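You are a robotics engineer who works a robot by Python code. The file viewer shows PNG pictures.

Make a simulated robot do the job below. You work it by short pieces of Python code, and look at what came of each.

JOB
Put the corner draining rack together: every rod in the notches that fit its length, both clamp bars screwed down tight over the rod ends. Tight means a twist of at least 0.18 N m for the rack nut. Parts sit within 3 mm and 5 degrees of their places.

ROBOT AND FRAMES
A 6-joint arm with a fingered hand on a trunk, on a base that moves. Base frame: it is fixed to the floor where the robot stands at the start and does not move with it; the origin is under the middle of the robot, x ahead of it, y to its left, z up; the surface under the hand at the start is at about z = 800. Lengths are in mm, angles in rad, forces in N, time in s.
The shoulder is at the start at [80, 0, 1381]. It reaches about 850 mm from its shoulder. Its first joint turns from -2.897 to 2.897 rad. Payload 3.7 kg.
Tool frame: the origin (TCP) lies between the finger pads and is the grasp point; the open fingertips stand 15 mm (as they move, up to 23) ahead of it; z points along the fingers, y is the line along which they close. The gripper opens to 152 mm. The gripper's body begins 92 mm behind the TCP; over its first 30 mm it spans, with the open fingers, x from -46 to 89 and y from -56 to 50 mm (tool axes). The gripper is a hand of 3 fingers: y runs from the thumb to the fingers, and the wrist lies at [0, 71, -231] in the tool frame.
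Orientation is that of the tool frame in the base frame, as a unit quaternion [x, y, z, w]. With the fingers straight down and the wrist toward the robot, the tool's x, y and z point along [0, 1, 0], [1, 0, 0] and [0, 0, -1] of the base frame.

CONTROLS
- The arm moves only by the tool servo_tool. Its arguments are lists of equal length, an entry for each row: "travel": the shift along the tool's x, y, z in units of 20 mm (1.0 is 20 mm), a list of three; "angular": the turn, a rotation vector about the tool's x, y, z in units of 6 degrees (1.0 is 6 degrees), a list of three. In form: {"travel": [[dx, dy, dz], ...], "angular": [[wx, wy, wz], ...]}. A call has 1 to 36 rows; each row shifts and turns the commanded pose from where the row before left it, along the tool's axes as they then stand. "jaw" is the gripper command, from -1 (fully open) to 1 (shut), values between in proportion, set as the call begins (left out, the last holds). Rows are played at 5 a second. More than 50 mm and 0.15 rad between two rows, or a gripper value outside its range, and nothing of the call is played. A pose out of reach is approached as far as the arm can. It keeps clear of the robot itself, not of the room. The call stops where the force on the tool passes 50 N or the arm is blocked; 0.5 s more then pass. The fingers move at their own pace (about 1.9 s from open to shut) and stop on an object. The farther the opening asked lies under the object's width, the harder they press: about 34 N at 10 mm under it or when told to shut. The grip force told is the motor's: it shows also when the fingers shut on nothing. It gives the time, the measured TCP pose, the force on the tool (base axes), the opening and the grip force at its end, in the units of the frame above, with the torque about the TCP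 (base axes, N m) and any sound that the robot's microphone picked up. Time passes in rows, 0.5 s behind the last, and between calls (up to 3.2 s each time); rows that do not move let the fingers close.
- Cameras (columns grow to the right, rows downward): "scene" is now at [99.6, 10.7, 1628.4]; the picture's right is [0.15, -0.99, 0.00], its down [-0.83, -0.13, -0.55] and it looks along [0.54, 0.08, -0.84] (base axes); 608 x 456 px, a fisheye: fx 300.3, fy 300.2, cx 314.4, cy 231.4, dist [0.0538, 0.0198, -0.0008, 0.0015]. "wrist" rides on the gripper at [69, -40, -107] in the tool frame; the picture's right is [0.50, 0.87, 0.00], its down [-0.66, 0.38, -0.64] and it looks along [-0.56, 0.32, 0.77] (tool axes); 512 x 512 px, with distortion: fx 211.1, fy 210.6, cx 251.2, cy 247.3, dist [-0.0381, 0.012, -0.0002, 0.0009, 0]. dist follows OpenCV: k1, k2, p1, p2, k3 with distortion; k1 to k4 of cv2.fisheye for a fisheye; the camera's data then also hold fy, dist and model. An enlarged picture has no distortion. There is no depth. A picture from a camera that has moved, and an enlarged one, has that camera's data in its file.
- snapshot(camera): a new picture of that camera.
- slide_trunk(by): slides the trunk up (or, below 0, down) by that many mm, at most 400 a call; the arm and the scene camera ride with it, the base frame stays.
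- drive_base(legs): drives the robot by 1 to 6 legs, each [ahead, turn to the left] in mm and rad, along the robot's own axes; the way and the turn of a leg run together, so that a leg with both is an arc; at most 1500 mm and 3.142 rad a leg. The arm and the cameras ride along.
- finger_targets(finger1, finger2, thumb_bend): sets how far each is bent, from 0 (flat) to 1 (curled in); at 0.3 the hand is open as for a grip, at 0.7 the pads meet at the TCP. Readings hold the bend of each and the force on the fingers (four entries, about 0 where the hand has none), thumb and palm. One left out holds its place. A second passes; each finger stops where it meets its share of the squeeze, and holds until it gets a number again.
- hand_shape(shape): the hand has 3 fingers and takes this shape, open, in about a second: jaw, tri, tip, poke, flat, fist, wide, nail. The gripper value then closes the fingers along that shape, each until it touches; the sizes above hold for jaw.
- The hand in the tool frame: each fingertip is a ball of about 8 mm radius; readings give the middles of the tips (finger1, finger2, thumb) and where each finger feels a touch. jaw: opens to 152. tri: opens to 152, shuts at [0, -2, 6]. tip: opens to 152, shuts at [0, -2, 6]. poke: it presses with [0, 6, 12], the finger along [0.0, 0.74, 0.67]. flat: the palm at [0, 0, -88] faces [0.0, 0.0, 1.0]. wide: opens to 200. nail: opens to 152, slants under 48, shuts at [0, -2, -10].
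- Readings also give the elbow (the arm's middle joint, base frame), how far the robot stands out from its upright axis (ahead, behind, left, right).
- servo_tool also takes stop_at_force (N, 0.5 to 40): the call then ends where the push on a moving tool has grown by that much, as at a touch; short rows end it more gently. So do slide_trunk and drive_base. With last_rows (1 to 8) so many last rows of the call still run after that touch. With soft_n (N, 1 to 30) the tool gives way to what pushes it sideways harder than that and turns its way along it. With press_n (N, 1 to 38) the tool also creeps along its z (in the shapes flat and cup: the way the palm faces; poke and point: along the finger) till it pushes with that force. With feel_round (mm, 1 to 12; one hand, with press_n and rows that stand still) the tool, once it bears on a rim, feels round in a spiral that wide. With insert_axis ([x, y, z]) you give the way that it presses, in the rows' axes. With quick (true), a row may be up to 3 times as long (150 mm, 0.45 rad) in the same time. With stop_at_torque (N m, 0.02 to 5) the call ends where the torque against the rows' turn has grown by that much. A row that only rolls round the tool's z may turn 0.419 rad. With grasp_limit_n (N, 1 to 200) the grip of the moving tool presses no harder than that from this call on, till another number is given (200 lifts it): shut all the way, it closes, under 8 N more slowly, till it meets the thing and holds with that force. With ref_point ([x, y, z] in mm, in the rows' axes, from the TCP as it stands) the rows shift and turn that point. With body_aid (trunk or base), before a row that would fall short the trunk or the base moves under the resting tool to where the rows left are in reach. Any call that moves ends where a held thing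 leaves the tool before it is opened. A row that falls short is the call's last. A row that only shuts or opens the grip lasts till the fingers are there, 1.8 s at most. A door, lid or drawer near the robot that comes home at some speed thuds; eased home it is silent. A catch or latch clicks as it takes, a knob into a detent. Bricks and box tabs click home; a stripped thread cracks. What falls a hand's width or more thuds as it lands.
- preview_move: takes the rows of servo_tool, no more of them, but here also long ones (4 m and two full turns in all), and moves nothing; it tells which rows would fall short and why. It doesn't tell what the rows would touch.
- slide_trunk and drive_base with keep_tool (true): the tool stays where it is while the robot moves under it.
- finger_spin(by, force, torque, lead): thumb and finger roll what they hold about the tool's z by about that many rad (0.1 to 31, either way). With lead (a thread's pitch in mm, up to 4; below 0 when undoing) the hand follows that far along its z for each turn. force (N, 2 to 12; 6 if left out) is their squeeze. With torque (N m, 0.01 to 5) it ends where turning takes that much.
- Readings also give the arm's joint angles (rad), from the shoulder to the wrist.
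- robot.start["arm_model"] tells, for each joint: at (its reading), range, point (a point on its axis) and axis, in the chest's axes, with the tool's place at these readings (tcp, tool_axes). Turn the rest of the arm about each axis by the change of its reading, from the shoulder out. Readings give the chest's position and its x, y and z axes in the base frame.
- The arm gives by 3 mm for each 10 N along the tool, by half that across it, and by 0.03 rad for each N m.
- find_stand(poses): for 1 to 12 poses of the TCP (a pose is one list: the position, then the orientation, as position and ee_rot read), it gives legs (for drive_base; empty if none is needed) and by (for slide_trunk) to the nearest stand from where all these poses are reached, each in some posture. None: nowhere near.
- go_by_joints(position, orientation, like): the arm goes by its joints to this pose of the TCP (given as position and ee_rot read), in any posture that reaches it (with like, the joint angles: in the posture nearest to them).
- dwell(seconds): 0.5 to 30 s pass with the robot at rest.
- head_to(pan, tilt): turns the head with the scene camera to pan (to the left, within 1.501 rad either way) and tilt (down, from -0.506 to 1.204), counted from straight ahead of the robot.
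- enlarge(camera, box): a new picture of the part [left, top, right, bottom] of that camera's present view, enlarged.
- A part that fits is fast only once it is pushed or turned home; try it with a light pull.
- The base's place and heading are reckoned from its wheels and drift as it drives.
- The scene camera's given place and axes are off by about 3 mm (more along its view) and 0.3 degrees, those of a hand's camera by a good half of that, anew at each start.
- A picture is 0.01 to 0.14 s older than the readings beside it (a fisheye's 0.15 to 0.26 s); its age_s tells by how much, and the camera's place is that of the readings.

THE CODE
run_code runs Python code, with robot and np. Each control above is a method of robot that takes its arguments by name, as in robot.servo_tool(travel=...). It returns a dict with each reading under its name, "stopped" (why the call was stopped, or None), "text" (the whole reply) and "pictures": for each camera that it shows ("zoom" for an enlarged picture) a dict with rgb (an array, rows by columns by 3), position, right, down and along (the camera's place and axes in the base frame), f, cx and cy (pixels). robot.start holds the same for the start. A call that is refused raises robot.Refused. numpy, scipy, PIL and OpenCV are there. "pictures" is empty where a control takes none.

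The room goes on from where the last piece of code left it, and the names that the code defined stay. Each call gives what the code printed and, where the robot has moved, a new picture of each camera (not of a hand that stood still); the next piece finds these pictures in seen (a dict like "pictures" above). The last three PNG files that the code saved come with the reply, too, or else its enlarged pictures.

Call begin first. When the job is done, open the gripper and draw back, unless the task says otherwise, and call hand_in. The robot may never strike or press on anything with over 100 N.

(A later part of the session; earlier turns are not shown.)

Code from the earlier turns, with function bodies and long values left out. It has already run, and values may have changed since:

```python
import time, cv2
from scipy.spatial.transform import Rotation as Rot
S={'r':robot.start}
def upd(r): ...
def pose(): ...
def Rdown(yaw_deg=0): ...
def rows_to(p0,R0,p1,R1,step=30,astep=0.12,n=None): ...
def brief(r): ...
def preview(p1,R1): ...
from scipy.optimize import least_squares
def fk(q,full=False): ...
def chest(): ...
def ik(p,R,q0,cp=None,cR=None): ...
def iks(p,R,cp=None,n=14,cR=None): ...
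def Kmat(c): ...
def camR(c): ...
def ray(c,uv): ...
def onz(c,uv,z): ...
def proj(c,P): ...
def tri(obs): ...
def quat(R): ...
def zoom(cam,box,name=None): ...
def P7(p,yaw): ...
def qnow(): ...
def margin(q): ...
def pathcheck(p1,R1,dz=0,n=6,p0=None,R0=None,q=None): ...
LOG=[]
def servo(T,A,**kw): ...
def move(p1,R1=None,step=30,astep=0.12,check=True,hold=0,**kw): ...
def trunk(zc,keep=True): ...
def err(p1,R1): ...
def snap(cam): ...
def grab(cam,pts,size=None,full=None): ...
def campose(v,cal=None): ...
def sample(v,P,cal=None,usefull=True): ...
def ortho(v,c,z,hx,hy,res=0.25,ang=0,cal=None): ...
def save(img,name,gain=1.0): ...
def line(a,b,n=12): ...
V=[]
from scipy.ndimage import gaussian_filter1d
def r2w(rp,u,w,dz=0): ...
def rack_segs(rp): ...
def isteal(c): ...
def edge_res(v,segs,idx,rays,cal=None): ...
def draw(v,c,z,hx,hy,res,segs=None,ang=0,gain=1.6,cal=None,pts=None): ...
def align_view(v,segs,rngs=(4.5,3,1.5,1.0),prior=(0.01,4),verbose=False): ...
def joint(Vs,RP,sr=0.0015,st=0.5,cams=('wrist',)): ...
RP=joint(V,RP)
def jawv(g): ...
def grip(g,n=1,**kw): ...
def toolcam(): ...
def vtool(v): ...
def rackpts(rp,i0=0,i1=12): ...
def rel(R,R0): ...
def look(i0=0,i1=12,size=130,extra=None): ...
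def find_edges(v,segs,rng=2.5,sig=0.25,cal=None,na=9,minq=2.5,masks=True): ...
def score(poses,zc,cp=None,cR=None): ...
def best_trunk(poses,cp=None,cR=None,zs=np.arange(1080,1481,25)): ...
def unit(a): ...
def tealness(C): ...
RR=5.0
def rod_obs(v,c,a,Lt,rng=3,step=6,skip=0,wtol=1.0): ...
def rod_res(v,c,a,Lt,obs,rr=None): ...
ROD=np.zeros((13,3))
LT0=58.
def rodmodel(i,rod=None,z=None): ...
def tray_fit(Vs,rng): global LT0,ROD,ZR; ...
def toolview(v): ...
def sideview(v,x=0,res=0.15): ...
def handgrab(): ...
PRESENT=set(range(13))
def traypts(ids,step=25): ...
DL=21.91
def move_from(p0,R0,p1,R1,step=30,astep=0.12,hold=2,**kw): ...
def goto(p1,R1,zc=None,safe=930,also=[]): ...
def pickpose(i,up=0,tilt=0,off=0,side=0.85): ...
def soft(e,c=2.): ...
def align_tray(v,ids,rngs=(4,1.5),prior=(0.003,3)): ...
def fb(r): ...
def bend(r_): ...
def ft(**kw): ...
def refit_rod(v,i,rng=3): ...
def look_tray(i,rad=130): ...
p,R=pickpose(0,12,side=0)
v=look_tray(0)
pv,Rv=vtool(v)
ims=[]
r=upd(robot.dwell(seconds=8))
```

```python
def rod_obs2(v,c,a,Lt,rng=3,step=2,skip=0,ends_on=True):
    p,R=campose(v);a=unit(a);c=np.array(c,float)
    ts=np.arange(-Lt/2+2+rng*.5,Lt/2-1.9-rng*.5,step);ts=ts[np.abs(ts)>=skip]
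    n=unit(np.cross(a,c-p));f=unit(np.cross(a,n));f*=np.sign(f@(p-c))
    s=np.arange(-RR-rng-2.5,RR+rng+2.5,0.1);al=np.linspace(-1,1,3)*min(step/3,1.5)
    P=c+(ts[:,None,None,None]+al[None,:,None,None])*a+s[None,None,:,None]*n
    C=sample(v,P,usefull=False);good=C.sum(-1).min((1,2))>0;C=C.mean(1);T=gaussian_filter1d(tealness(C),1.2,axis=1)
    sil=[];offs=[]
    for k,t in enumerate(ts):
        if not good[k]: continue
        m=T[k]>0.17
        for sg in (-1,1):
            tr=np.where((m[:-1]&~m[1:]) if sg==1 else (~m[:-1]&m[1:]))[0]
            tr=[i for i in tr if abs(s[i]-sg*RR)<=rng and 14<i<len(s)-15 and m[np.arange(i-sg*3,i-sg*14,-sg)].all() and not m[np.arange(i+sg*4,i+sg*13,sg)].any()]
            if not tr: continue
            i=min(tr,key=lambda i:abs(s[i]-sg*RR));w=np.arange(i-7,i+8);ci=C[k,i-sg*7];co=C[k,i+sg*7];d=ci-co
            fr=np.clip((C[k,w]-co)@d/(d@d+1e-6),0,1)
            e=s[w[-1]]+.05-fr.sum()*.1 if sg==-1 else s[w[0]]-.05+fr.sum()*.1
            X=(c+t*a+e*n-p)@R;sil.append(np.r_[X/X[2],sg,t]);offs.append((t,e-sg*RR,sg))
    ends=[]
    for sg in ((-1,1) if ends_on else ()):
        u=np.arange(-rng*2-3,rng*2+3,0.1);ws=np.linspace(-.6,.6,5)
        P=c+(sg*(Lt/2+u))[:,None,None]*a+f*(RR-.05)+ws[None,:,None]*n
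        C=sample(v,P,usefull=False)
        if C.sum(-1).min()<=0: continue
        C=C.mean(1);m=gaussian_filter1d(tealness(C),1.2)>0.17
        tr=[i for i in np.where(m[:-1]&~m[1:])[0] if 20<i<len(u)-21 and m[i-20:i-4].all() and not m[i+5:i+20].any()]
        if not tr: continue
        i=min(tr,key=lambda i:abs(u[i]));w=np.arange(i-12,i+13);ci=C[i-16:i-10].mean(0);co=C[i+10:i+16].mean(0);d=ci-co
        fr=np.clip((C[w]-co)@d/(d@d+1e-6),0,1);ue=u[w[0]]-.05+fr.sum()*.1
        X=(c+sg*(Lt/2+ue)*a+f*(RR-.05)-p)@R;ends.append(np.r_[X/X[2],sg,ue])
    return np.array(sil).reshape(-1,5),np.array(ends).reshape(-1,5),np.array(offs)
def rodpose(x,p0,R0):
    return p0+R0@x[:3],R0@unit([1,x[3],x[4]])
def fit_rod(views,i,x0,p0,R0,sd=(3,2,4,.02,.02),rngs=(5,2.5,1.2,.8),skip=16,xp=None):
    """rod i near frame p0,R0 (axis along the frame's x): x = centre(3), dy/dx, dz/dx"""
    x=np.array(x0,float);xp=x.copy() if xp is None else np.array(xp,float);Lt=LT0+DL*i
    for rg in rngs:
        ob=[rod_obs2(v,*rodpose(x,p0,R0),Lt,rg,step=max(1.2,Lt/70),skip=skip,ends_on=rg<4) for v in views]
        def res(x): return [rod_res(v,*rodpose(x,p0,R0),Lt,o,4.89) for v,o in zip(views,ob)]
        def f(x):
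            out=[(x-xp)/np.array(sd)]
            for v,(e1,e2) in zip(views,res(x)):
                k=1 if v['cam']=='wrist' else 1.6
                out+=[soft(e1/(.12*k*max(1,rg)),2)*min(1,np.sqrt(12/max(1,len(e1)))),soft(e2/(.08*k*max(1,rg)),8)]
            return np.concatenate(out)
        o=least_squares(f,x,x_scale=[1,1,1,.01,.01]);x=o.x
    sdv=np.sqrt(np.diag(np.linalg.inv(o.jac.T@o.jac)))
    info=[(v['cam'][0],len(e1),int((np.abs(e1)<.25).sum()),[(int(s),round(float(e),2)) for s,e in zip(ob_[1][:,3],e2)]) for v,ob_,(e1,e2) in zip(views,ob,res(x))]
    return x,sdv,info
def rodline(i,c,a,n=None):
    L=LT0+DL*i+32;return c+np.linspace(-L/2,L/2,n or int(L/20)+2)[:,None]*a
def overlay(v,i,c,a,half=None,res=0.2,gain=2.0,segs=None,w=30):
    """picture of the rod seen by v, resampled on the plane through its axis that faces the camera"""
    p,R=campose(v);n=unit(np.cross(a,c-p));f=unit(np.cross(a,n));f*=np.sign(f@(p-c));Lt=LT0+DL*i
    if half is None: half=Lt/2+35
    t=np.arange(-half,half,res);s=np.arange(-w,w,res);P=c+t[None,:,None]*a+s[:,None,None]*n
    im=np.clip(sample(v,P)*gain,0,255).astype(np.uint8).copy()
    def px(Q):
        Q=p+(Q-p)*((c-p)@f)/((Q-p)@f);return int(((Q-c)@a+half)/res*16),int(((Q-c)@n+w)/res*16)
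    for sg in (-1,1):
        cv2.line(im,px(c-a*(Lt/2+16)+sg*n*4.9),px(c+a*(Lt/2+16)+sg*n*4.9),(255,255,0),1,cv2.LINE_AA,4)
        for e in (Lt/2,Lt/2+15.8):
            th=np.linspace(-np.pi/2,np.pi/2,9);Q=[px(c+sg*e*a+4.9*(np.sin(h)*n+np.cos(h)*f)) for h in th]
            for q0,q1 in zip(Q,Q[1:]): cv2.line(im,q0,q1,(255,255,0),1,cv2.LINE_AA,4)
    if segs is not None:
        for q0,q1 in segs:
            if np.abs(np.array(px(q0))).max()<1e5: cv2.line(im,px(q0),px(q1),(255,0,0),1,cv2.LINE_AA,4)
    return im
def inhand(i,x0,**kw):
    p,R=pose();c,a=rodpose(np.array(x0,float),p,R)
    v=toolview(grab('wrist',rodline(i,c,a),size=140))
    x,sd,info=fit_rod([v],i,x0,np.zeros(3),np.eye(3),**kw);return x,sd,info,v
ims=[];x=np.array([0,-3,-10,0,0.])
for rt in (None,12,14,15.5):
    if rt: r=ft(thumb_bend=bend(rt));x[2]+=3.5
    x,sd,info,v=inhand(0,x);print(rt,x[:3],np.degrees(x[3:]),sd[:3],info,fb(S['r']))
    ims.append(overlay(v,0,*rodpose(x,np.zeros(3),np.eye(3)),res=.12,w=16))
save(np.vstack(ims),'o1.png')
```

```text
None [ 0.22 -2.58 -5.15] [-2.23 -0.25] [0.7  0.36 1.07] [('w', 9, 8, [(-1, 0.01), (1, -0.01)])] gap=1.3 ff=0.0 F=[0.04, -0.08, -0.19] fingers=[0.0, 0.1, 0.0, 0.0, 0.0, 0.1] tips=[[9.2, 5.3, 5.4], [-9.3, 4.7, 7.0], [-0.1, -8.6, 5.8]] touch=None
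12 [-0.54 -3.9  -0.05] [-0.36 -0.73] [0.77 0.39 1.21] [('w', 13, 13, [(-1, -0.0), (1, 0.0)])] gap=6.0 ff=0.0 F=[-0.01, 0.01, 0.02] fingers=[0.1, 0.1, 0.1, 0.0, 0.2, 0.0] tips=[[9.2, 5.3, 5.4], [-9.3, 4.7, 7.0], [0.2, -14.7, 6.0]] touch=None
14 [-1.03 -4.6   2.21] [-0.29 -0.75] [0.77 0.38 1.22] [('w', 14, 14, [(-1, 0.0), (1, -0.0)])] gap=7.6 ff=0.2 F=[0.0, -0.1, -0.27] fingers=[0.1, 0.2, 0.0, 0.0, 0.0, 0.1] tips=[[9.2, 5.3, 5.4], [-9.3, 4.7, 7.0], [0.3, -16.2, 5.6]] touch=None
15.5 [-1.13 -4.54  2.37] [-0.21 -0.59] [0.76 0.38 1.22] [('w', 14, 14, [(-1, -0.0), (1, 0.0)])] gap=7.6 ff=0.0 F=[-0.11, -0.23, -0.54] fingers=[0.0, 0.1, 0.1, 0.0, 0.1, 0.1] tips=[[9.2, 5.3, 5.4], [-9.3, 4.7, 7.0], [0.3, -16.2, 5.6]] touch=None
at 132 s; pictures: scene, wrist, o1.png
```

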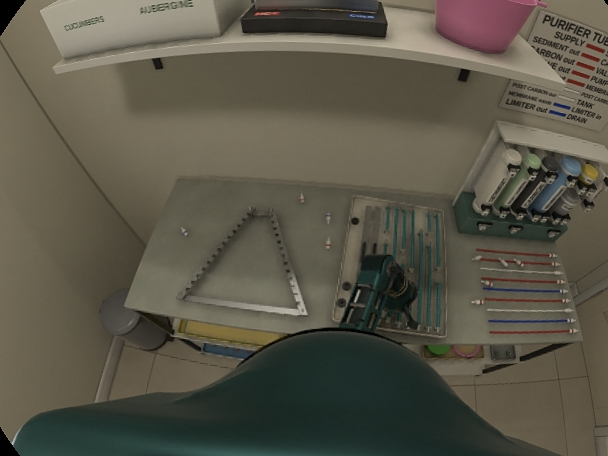

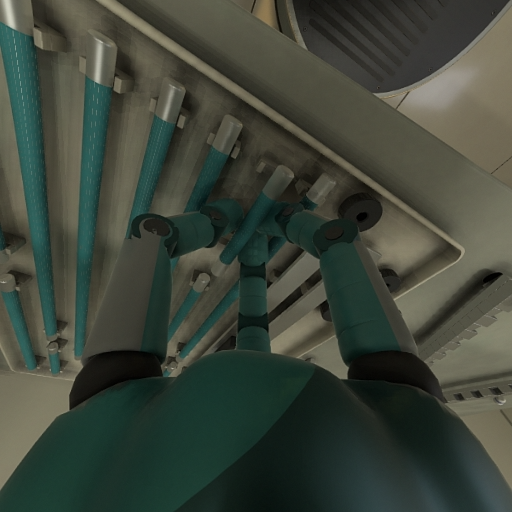

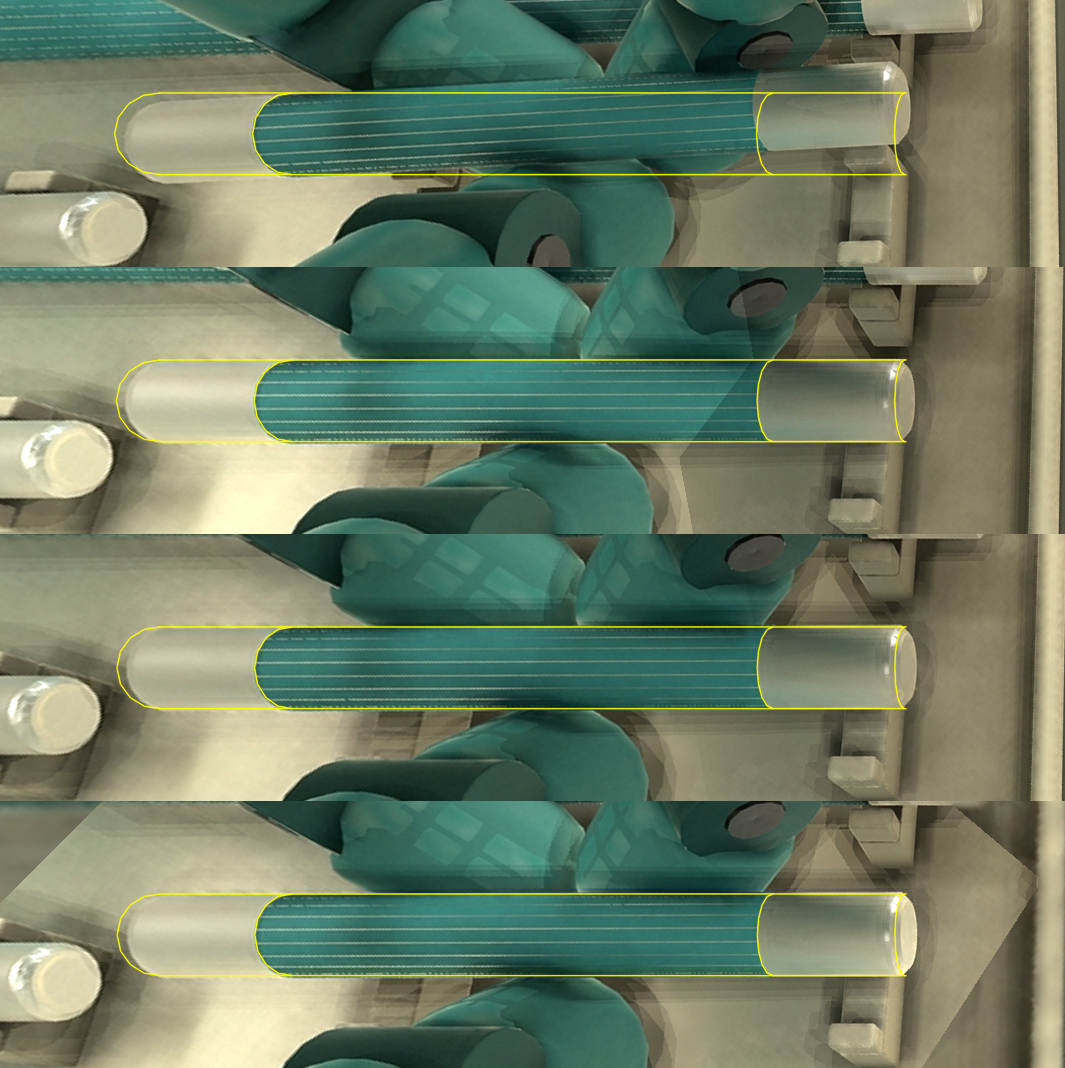

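```python
def vplane(v,o,e1,e2,n1,n2,res,gain=1.8):
    A,B=np.meshgrid(np.arange(n2[0],n2[1],res),np.arange(n1[0],n1[1],res),indexing='ij')
    return np.clip(sample(v,o+B[...,None]*e1+A[...,None]*e2)*gain,0,255).astype(np.uint8).copy()
V=[v for v in V if v['cam']=='wrist'];segs,kinds=rack_segs(RP)
for v in V: align_view(v,segs,rngs=(1.5,.8))
# inner face of the left rail, as a vertical plane
k=11/25;a0=r2w(RP,30,RP[5]+RP[9]-30*k);a1=r2w(RP,-100,RP[5]+RP[9]+100*k);e1=unit(a1-a0)
ims=[]
for j in (2,3,0):
    im=vplane(V[j],a0,e1,np.array([0,0,-1.]),(0,140),(-5,30),0.1)
    for z in range(0,30,5): cv2.line(im,(0,50+z*10),(1400,50+z*10),(255,255,0),1)
    ims.append(im)
save(np.vstack(ims),'o1.png')
```

```text
at 132 s; pictures: o1.png
```

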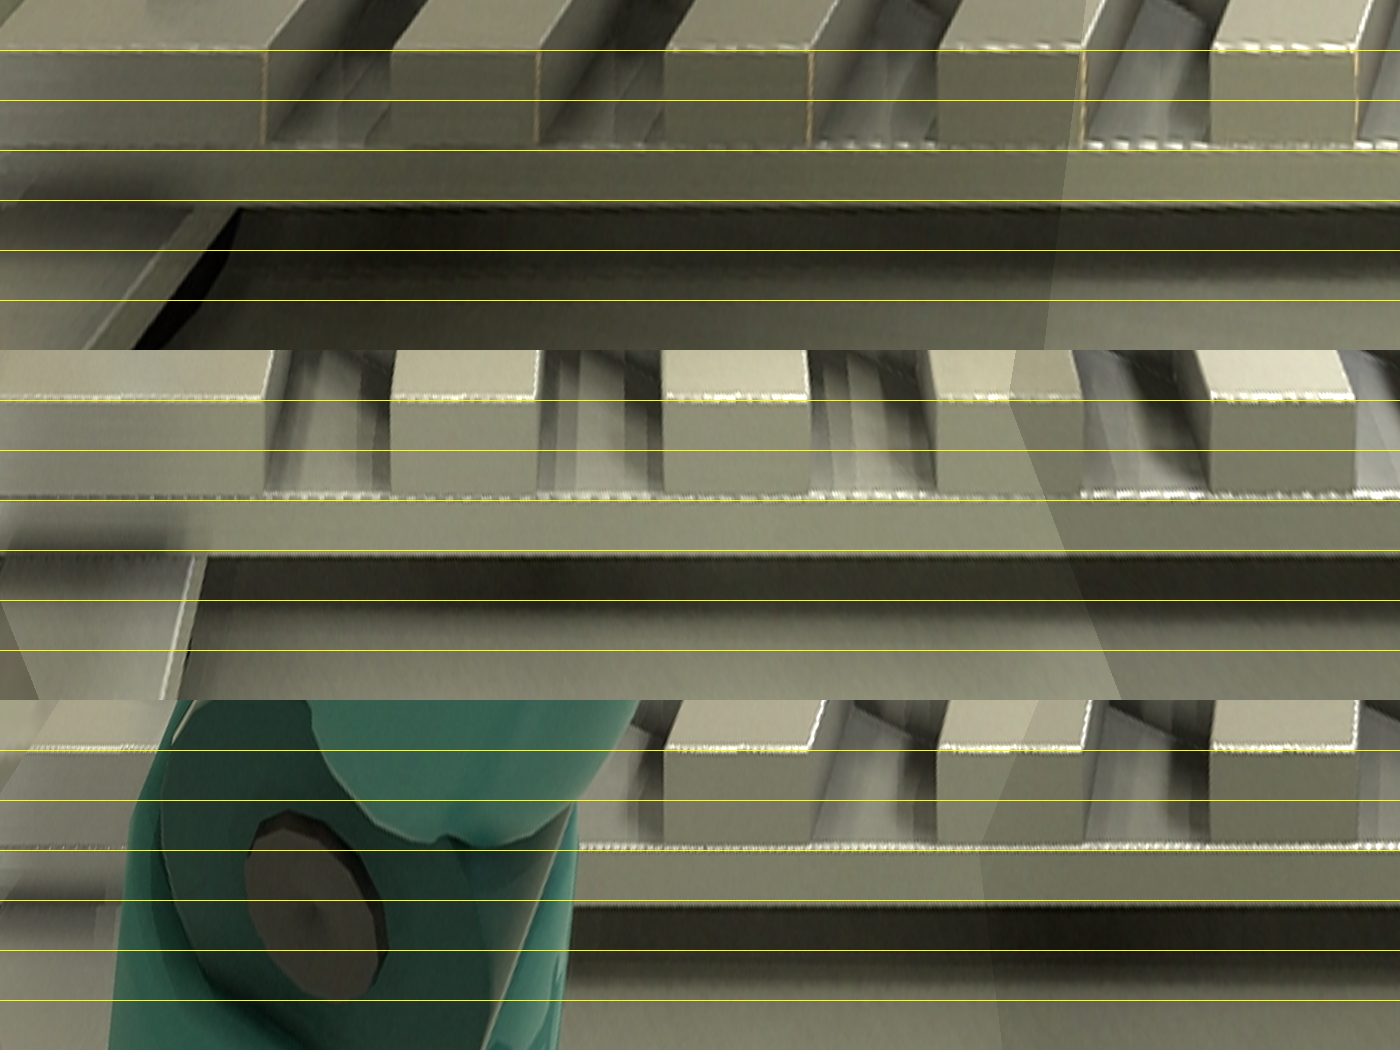

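```python
def smooth_rows(p0,R0,p1,R1,step=20,astep=0.07):
    d=np.array(p1,float)-p0;rv=Rot.from_matrix(R0.T@R1).as_rotvec()
    N=max(np.linalg.norm(d)/step,np.linalg.norm(rv)/astep)
    if N<=1: w=np.array([1.])
    else:
        ramp=[.25,.5,.75] if N>4 else [.5]
        m=int(max(0,np.ceil(N-2*sum(ramp))));w=np.array(ramp+[1]*m+ramp[::-1]);w=w/w.sum()
    T=[];A=[];R=R0.copy()
    for k in w:
        T.append((R.T@(d*k)/20).tolist());A.append((rv*k/np.radians(6)).tolist());R=R@Rot.from_rotvec(rv*k).as_matrix()
    return T,A
def smove(p1,R1=None,p0=None,R0=None,step=20,astep=0.07,hold=1,check=True,**kw):
    pa,Ra=pose()
    if p0 is None: p0,R0=pa,Ra
    if R1 is None: R1=R0
    if check:
        e,mm,q=pathcheck(p1,R1)
        if e>0.006: raise RuntimeError(f'path not reachable e={e:.3f} margins={mm} q={q}')
    T,A=smooth_rows(np.array(p0,float),R0,p1,R1,step,astep)
    T+=[[0,0,0]]*hold;A+=[[0,0,0]]*hold
    while T:
        r=servo(T[:36],A[:36],**kw);T=T[36:];A=A[36:]
        if r['stopped']: print('STOP',r['stopped']);break
    return r
def rackframe(rp=None):
    """frame with x along the rods (to the right), y toward the robot, z down: like the tool at placing"""
    rp=RP if rp is None else rp
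    return Rdown(180+np.degrees(rp[2]))
def seat(i): return r2w(RP,-25.*i,0,-4.6)
def placepose(i,h,xin,tau=0):
    R=rackframe()@Rot.from_euler('x',tau,degrees=True).as_matrix()
    a=unit([1,xin[3],xin[4]]);ax=np.cross(a,[1,0,0]);R=R@Rot.from_rotvec(ax).as_matrix()
    return seat(i)+[0,0,h]-R@np.array(xin[:3]),R
XIN=x.copy()
p,R=placepose(0,40,XIN);print(p,best_trunk([(p,R),placepose(0,0,XIN)]))
for tau in (10,15): 
    pp,RRr=placepose(0,0,XIN,tau);print(tau,RRr[:,2],best_trunk([placepose(0,40,XIN,tau),(pp,RRr)]))
PRESENT.discard(0)
p0,R0=pose();r=smove(p0+[0,0,60],step=10)
x,sd,info,v=inhand(0,XIN,rngs=(2.5,1.2,.8));print(x[:3],np.degrees(x[3:]),info)
r=trunk(1320);print(brief(r))
x,sd,info,v=inhand(0,XIN,rngs=(2.5,1.2,.8));print(x[:3],np.degrees(x[3:]),info)
```

```text
[750.64 408.   861.56] (np.int64(1080), np.float64(0.37557505300774197))
10 [ 0.17  0.02 -0.98] (np.int64(1155), np.float64(0.5305210941979175))
15 [ 0.26  0.02 -0.97] (np.int64(1180), np.float64(0.5704619570818139))
[-0.73 -4.82  1.79] [-0.3  -1.03] [('w', 20, 16, [(-1, 0.01), (1, -0.01)])]
t=136.2 pos=[489.6, -39.3, 888.9] q=[0.022, 1.0, 0.0, 0.001] F=[-0.2, -0.4, -0.9] T=[0.0, -0.05, -0.03] gap=7.6 ff=0.3 stop=None
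[-0.49 -4.93  1.34] [-0.45 -1.44] [('w', 22, 18, [(-1, 0.01), (1, -0.01)])]
at 136 s; pictures: scene, wrist, 417_zoom.png, 420_zoom.png, 421_zoom.png
```

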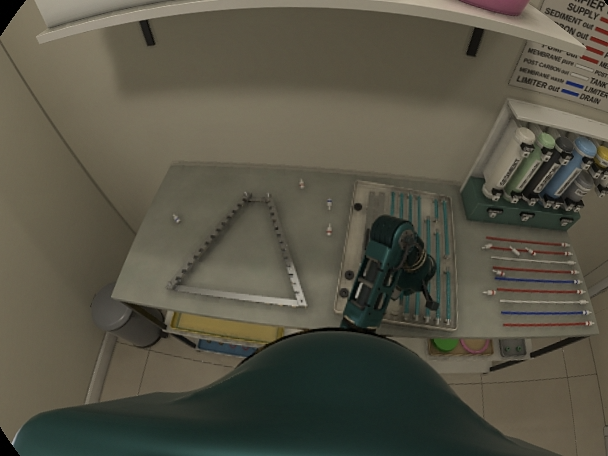

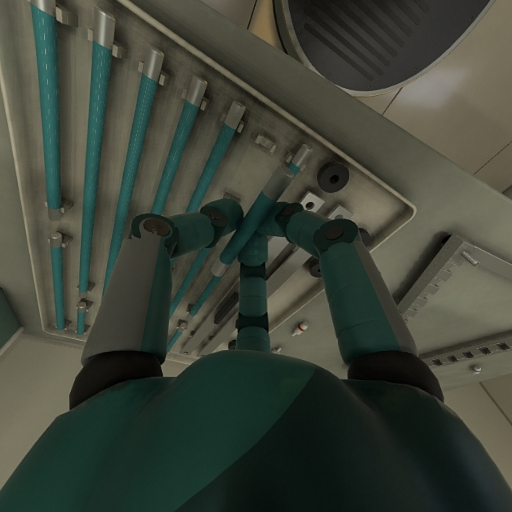

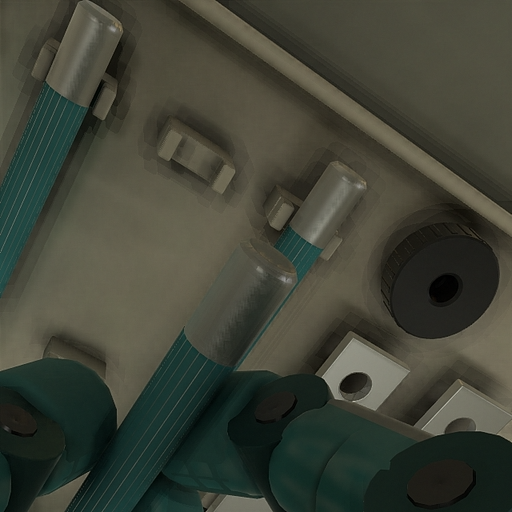

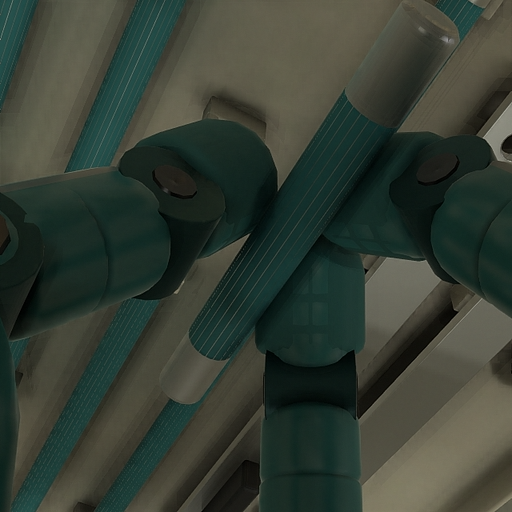

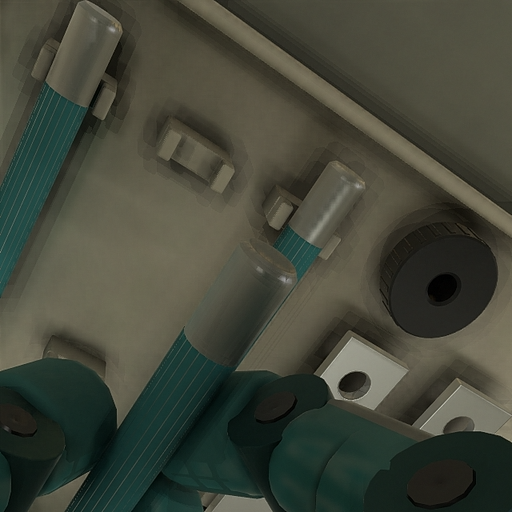

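```python
XIN=np.array([-0.8,-4.75,1.9,-0.005,-0.017])
Rm=Rdown(150)@Rot.from_euler('x',5,degrees=True).as_matrix()
r=smove([640,250,885],Rm);print(brief(r),r['elbow'])
print(pathcheck([640,250,885],Rm,dz=1190-1320,n=1))
r=trunk(1190);print(brief(r),r['elbow'])
p,R=placepose(0,55,XIN,10);r=smove(p,R);print(brief(r),r['elbow'])
p,R=placepose(0,22,XIN,10);r=smove(p,R,step=10,hold=2);print(brief(r),r['elbow'])
def look_place(i,xin,scene=False):
    p,R=pose();c,a=rodpose(np.array(xin,float),p,R);segs,_=rack_segs(RP)
    pts=np.r_[rackpts(RP,max(0,i-3),min(12,i+5)),rodline(i,c,a)]
    v=grab('wrist',pts,size=125);e=align_view(v,segs,rngs=(3,1.5,.8),prior=(0.004,3));v['q']=(len(e),float(np.median(np.abs(e)).round(3)))
    vs=[v]
    if scene:
        w=grab('scene',np.r_[rackpts(RP),rodline(i,c,a)],size=100);e=align_view(w,segs,rngs=(4.5,3,1.5,1),prior=(0.006,4));w['q']=(len(e),float(np.median(np.abs(e)).round(3)));vs.append(w)
    return vs
def assess(i,xin,scene=False,sd=(2,1,1.5,.015,.015),show=True,rngs=(2.5,1.2,.8)):
    vs=look_place(i,xin,scene);pv,Rv=vtool(vs[0])
    x,sdv,info=fit_rod(vs,i,xin,pv,Rv,sd=sd,rngs=rngs)
    c,a=rodpose(x,pv,Rv);F=rackframe();d=F.T@(c-seat(i));al=F.T@a;hl=(LT0+DL*i+31.6)/2
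    print('q',[v['q'] for v in vs],'inhand',x[:3],np.degrees(x[3:]),'sd',sdv[:3],info)
    print(f'  rod vs seat: along {d[0]:.2f} toward robot {d[1]:.2f} height {-d[2]:.2f} | right end: near {d[1]+al[1]*hl:.2f} h {-d[2]-al[2]*hl:.2f} | left end: near {d[1]-al[1]*hl:.2f} h {-d[2]+al[2]*hl:.2f}')
    if show:
        segs,_=rack_segs(RP);res=max(0.1,(2*hl+40)/1500)
        save(np.vstack([overlay(v,i,c,a,res=res,segs=segs,w=22) for v in vs]),'o1.png')
    return x,pv,Rv,d,al,vs
x,pv,Rv,d,al,vs=assess(0,XIN)
```

```text
t=140.4 pos=[640.5, 251.9, 884.0] q=[-0.499, 0.865, -0.039, 0.02] F=[0.0, 0.5, -0.5] T=[-0.02, 0.02, 0.0] gap=7.6 ff=0.2 stop=None [332.8, 191.4, 1033.1]
(np.float64(1.3393632025094096e-13), array([2.44, 1.51, 0.82, 2.23, 0.2 , 0.46]), array([-0.42,  0.65,  0.  ,  1.74, -0.63, -1.81, -2.54]))
t=142.9 pos=[640.0, 252.1, 884.0] q=[-0.499, 0.865, -0.039, 0.023] F=[0.0, -0.4, -0.7] T=[0.0, 0.02, -0.02] gap=7.6 ff=0.7 stop=None [376.9, 213.6, 940.6]
t=146.2 pos=[752.0, 407.9, 874.7] q=[0.723, -0.686, 0.053, -0.067] F=[-0.2, 0.6, 0.2] T=[0.01, 0.03, 0.05] gap=7.6 ff=0.1 stop=None [422.3, 268.4, 1027.1]
t=147.9 pos=[749.8, 408.7, 840.6] q=[0.723, -0.686, 0.053, -0.067] F=[0.5, -0.1, -0.7] T=[0.01, 0.0, 0.02] gap=7.6 ff=0.3 stop=None [417.1, 268.3, 1013.8]
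q [(40, 0.034)] inhand [-0.74 -4.8   1.72] [-0.27 -1.37] sd [0.49 0.23 0.78] [('w', 16, 15, [(-1, 0.01), (1, -0.01)])]
  rod vs seat: along -0.13 toward robot 2.09 height 20.39 | right end: near 2.17 h 20.68 | left end: near 2.01 h 20.11
at 148 s; pictures: scene, wrist, o1.png
```

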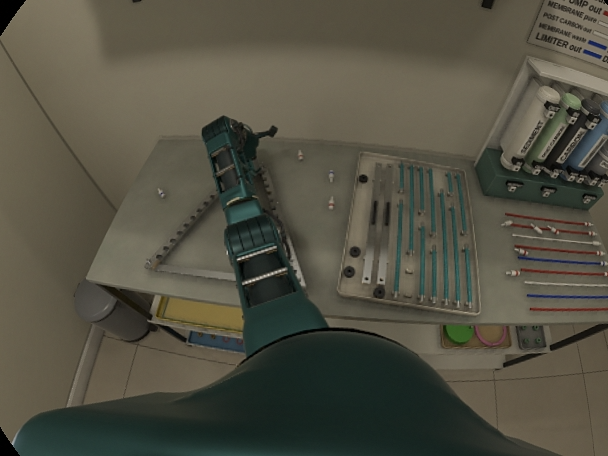

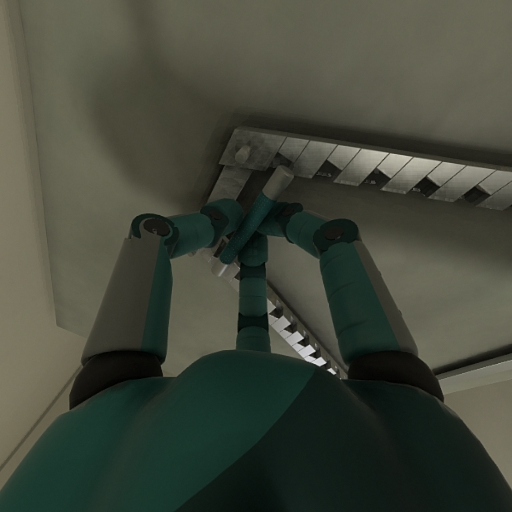

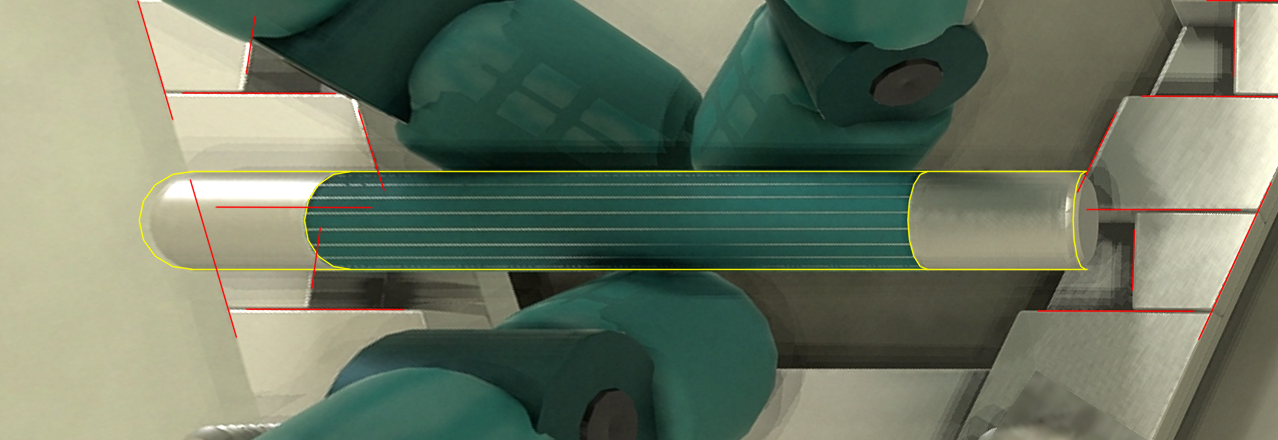

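```python
def correct(i,x,pv,Rv,h,step=4,fixang=True,**kw):
    """shift (and turn) the hand so that the rod lies h over its seat"""
    c,a=rodpose(x,pv,Rv);F=rackframe();ax=np.cross(a,F[:,0])
    hl=(LT0+DL*i+31.6)/2
    if not fixang or np.linalg.norm(ax)*hl<0.35: ax=ax*0
    dR=Rot.from_rotvec(ax).as_matrix();R1=dR@Rv;p1=seat(i)+[0,0,h]-R1@x[:3]
    return move_from(pv,Rv,p1,R1,step=step,hold=2,**kw)
r=correct(0,x,pv,Rv,12);print(brief(r))
x,pv,Rv,d,al,vs=assess(0,x)
```

```text
t=149.1 pos=[751.5, 409.0, 833.6] q=[0.723, -0.686, 0.053, -0.067] F=[0.1, 0.3, -0.8] T=[0.01, -0.04, -0.01] gap=7.6 ff=0.4 stop=None
q [(40, 0.05)] inhand [-0.55 -5.03  1.46] [-0.32 -1.61] sd [0.51 0.23 0.81] [('w', 18, 16, [(-1, 0.01), (1, -0.01)])]
  rod vs seat: along -0.44 toward robot 0.51 height 12.88 | right end: near 0.58 h 13.38 | left end: near 0.44 h 12.39
at 149 s; pictures: scene, wrist, o1.png
```

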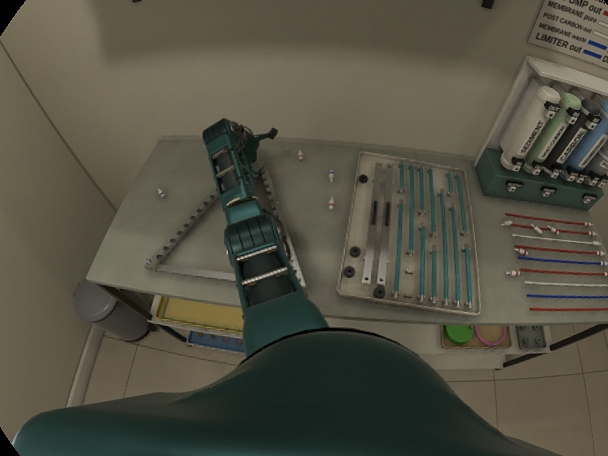

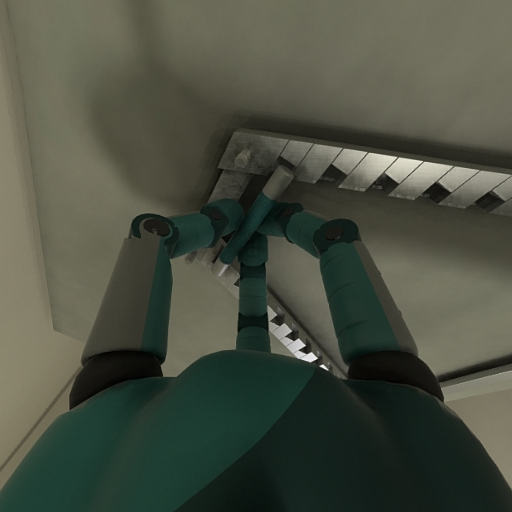

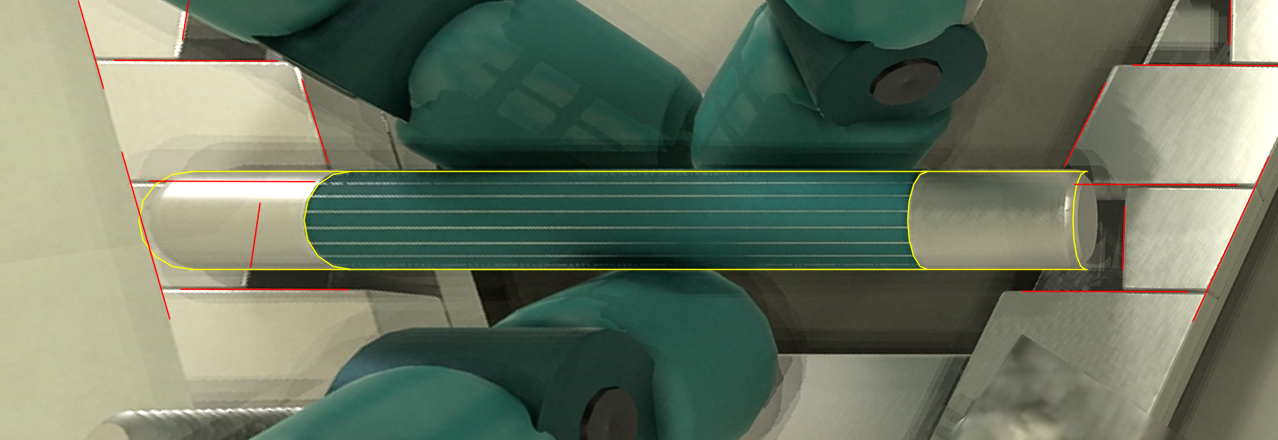

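```python
LT0=58.;DL=22.
x[1:]=[-4.7,2.2,0,0]
vs_=vs;x,_,info=fit_rod(vs,0,x,pv,Rv,sd=(2,1,1.5,.015,.015),rngs=(1.2,.8));print(x[:3],np.degrees(x[3:]))
r=correct(0,x,pv,Rv,3,step=2.5,fixang=False,stop_at_force=3);print(brief(r),fb(r))
x,pv,Rv,d,al,vs=assess(0,x)
```

```text
[-1.49 -4.62  2.94] [-0.11 -0.82]
t=150.5 pos=[751.2, 407.9, 825.1] q=[0.723, -0.686, 0.053, -0.067] F=[0.1, -0.4, 0.0] T=[0.0, -0.02, 0.01] gap=7.6 ff=0.0 stop=None gap=7.6 ff=0.0 F=[0.58, 0.18, -0.05] fingers=[0.0, 0.1, 0.0, 0.0, 0.2, 0.0] tips=[[9.2, 5.3, 5.4], [-9.3, 4.7, 7.0], [0.3, -16.2, 5.6]] touch=None
q [(34, 0.043)] inhand [-1.41 -4.64  2.8 ] [-0.21 -0.92] sd [0.47 0.22 0.76] [('w', 15, 15, [(-1, 0.0), (1, -0.0)])]
  rod vs seat: along -0.35 toward robot 0.03 height 3.61 | right end: near 0.07 h 3.58 | left end: near -0.02 h 3.65
at 151 s; pictures: scene, wrist, o1.png
```

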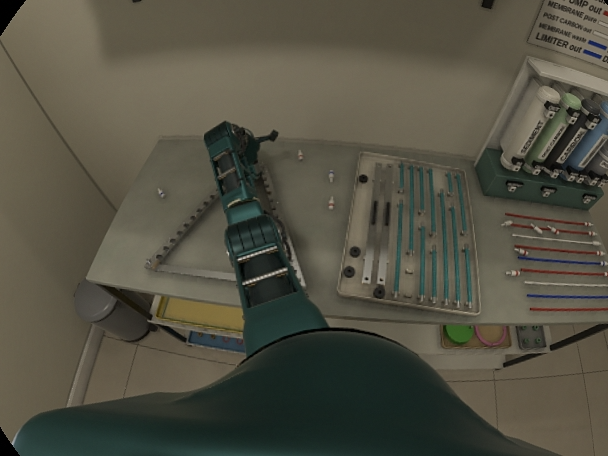

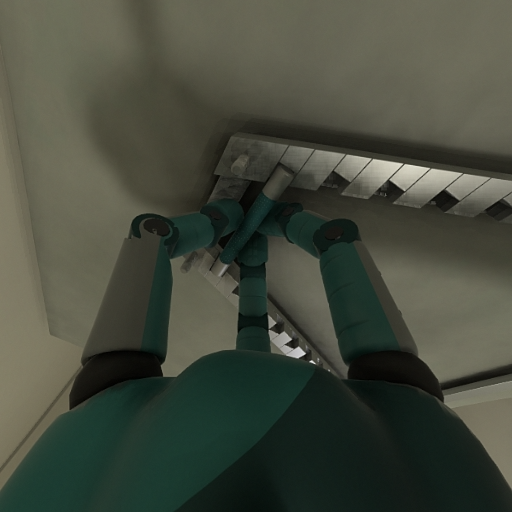

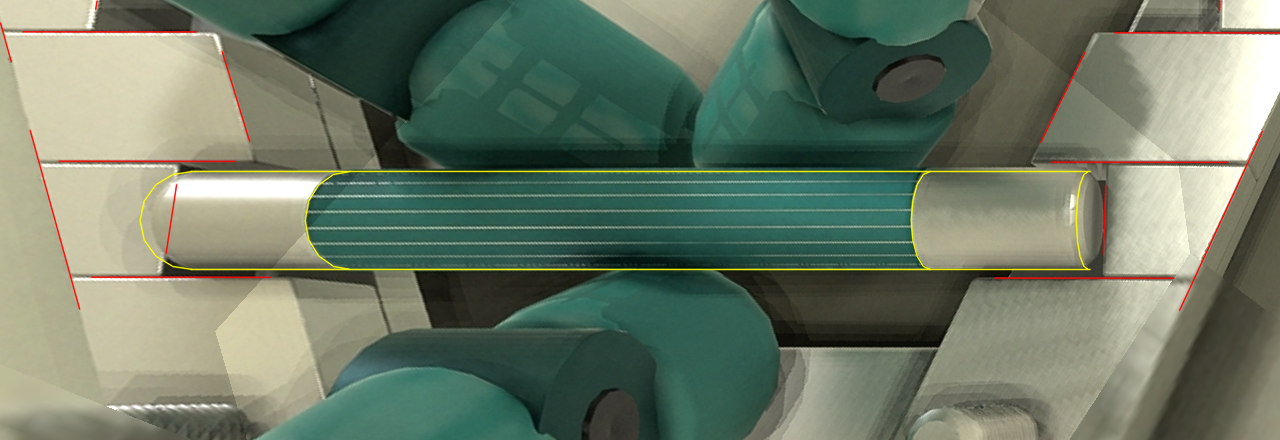

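```python
r=ft(thumb_bend=bend(22));print(fb(r))
p0,R0=pose();F=rackframe()
r=move_from(p0,R0,p0+F[:,1]*1.0+[0,0,2],R0,hold=0)
r=move_from(p0,R0,p0+[0,0,25],R0,step=5,hold=2);print(brief(r))
def check_seated(ids,show=True):
    segs,_=rack_segs(RP);F=rackframe()
    pts=np.r_[rackpts(RP,max(0,min(ids)-2),min(12,max(ids)+4)),np.concatenate([rodline(i,seat(i),F[:,0]) for i in ids])]
    v=grab('wrist',pts,size=125);e=align_view(v,segs,rngs=(3,1.5,.8),prior=(0.004,3));ims=[]
    for i in ids:
        x,sdv,info=fit_rod([v],i,np.zeros(5),seat(i),F,sd=(2,.7,1.5,.006,.015),rngs=(2.5,1.2,.8),skip=0)
        print('rod',i,'offset',x[:3],np.degrees(x[3:]),info)
        hl=(LT0+DL*i+32)/2;ims.append(overlay(v,i,seat(i),F[:,0],half=(LT0+DL*max(ids)+32)/2+15,res=max(.1,(LT0+DL*max(ids)+62)/1500),w=14))
    if show: save(np.vstack(ims),'o1.png')
    return v
v=check_seated([0])
```

```text
gap=14.7 ff=0.2 F=[-0.3, 0.08, 0.11] fingers=[0.1, 0.1, 0.0, 0.0, 0.1, 0.0] tips=[[9.2, 5.3, 5.4], [-9.3, 4.7, 7.0], [-0.3, -24.1, 6.5]] touch=None
t=153.4 pos=[751.1, 407.5, 852.3] q=[0.723, -0.686, 0.053, -0.067] F=[-0.5, -0.8, -0.2] T=[0.01, -0.03, 0.01] gap=14.8 ff=0.0 stop=None
rod 0 offset [-1.34 -2.8  -0.33] [0.04 0.12] [('w', 12, 6, [(-1, -0.0)])]
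at 153 s; pictures: scene, wrist, o1.png
```

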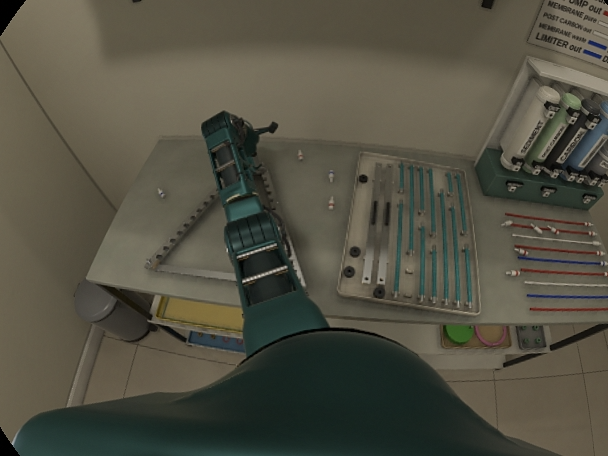

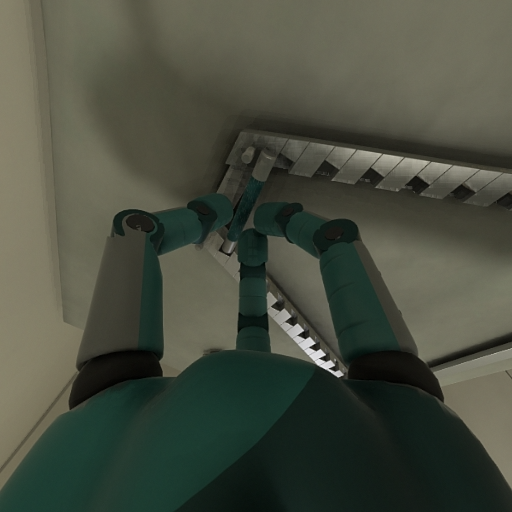

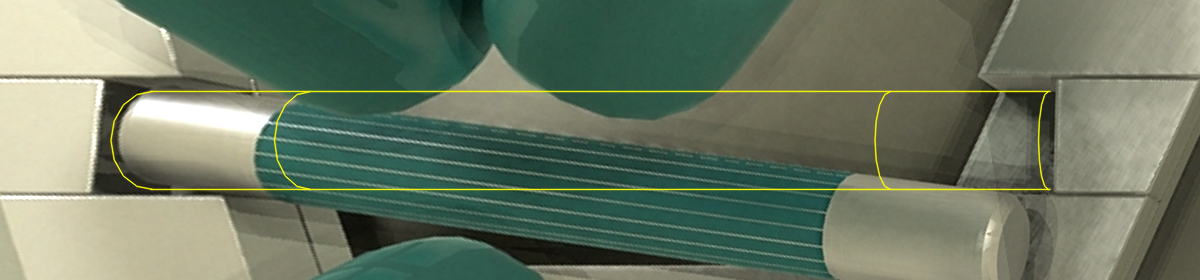

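```python
F=rackframe()
v2=grab('wrist',np.r_[rackpts(RP,0,3),rodline(0,seat(0),F[:,0]),rodline(0,seat(0)+[15,0,5],F[:,0])],size=110);align_view(v2,rack_segs(RP)[0],rngs=(3,1.5,.8),prior=(0.004,3),verbose=True)
x,sdv,info=fit_rod([v2],0,[-1,-4,-5,-.09,-.12],seat(0),F,sd=(3,3,3,.05,.05),rngs=(5,3,2.5,1.2,.8),skip=0);print(x[:3],np.degrees(x[3:]),sdv,info)
c,a=rodpose(x,seat(0),F)
save(overlay(v2,0,c,a,res=.1,w=30,segs=rack_segs(RP)[0]),'o1.png')
save(zoom('wrist',[190,120,330,260])['rgb'],'o2.png',2)
```

```text
39 med 0.046 inl 1.0 [ 0.05 -0.01 -0.08] [-0.92 -0.57 -0.39]
[-0.09 -5.41 -5.88] [-7.74 -7.61] [0.71 0.12 1.31 0.   0.01] [('w', 41, 38, [(-1, 0.0), (1, -0.0)])]
at 153 s; pictures: o1.png, o2.png
```

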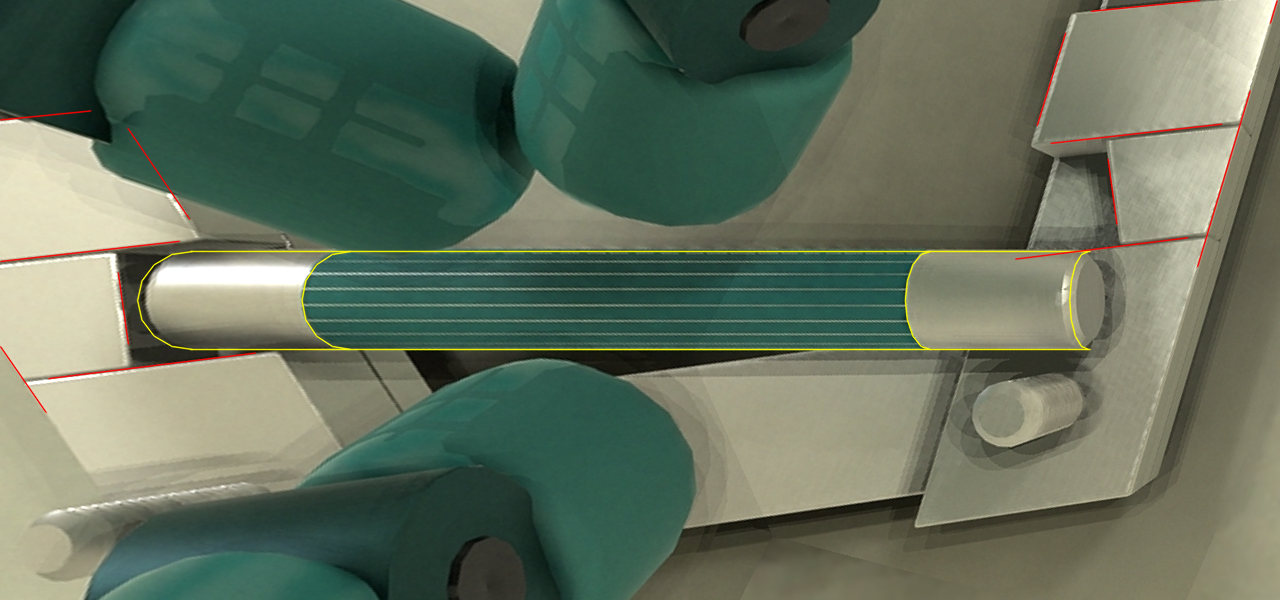

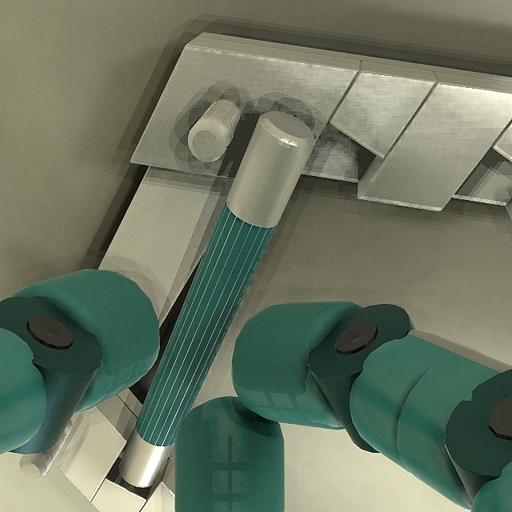

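```python
r=ft(thumb_bend=bend(33));print(fb(r));th=np.array(r['fingertips'][2]);th[0]=0
pv,Rv=vtool(v2);F=rackframe();R1=F@Rot.from_euler('x',10,degrees=True).as_matrix()
def thumb_at(xx,yy,hh): return seat(0)+F@[xx,yy,-hh]-R1@th
r=move_from(pv,Rv,thumb_at(8,-23,25),R1,step=10,hold=0)
r=move_from(thumb_at(8,-23,25),R1,thumb_at(8,-23,7),R1,step=4,stop_at_force=3);print(brief(r),fb(r))
v2=look_place(0,[0,-10,5,0,0])[0];pv,Rv=vtool(v2);print('thumb in rack frame',F.T@(pv+Rv@th-seat(0)))
ims=[zoom('wrist',[170,130,330,290])['rgb']]
r=move_from(pv,Rv,thumb_at(8,-13,7),R1,step=1.5,stop_at_force=2.5);print(brief(r),fb(r))
ims.append(zoom('wrist',[170,130,330,290])['rgb'])
save(np.hstack(ims),'o2.png',2)
```

```text
gap=25.9 ff=0.1 F=[0.35, 0.09, 0.06] fingers=[0.0, 0.1, 0.0, 0.1, 0.0, 0.0] tips=[[8.0, 5.3, 6.0], [-9.3, 4.7, 7.0], [-0.1, -34.9, 6.4]] touch=None
t=156.6 pos=[744.7, 400.2, 827.5] q=[0.722, -0.686, 0.059, -0.066] F=[0.0, -0.2, -0.9] T=[0.01, -0.03, -0.01] gap=26.0 ff=0.0 stop=None gap=26.0 ff=0.0 F=[-0.04, -0.02, -0.14] fingers=[0.0, 0.0, 0.0, 0.0, 0.0, 0.0] tips=[[8.0, 5.3, 6.0], [-9.3, 4.7, 7.0], [-0.1, -34.9, 6.4]] touch=None
thumb in rack frame [  7.56 -23.06  -6.68]
t=158.6 pos=[734.0, 399.0, 827.3] q=[0.725, -0.683, 0.06, -0.064] F=[-0.2, -0.8, -0.4] T=[-0.01, 0.03, 0.03] gap=26.0 ff=0.1 stop=None gap=26.0 ff=0.1 F=[0.13, -0.45, -0.39] fingers=[0.0, 0.0, 0.0, 0.0, 0.0, 0.1] tips=[[8.0, 5.3, 6.0], [-9.3, 4.7, 7.0], [-0.1, -34.9, 6.4]] touch=None
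at 159 s; pictures: scene, wrist, o2.png
```

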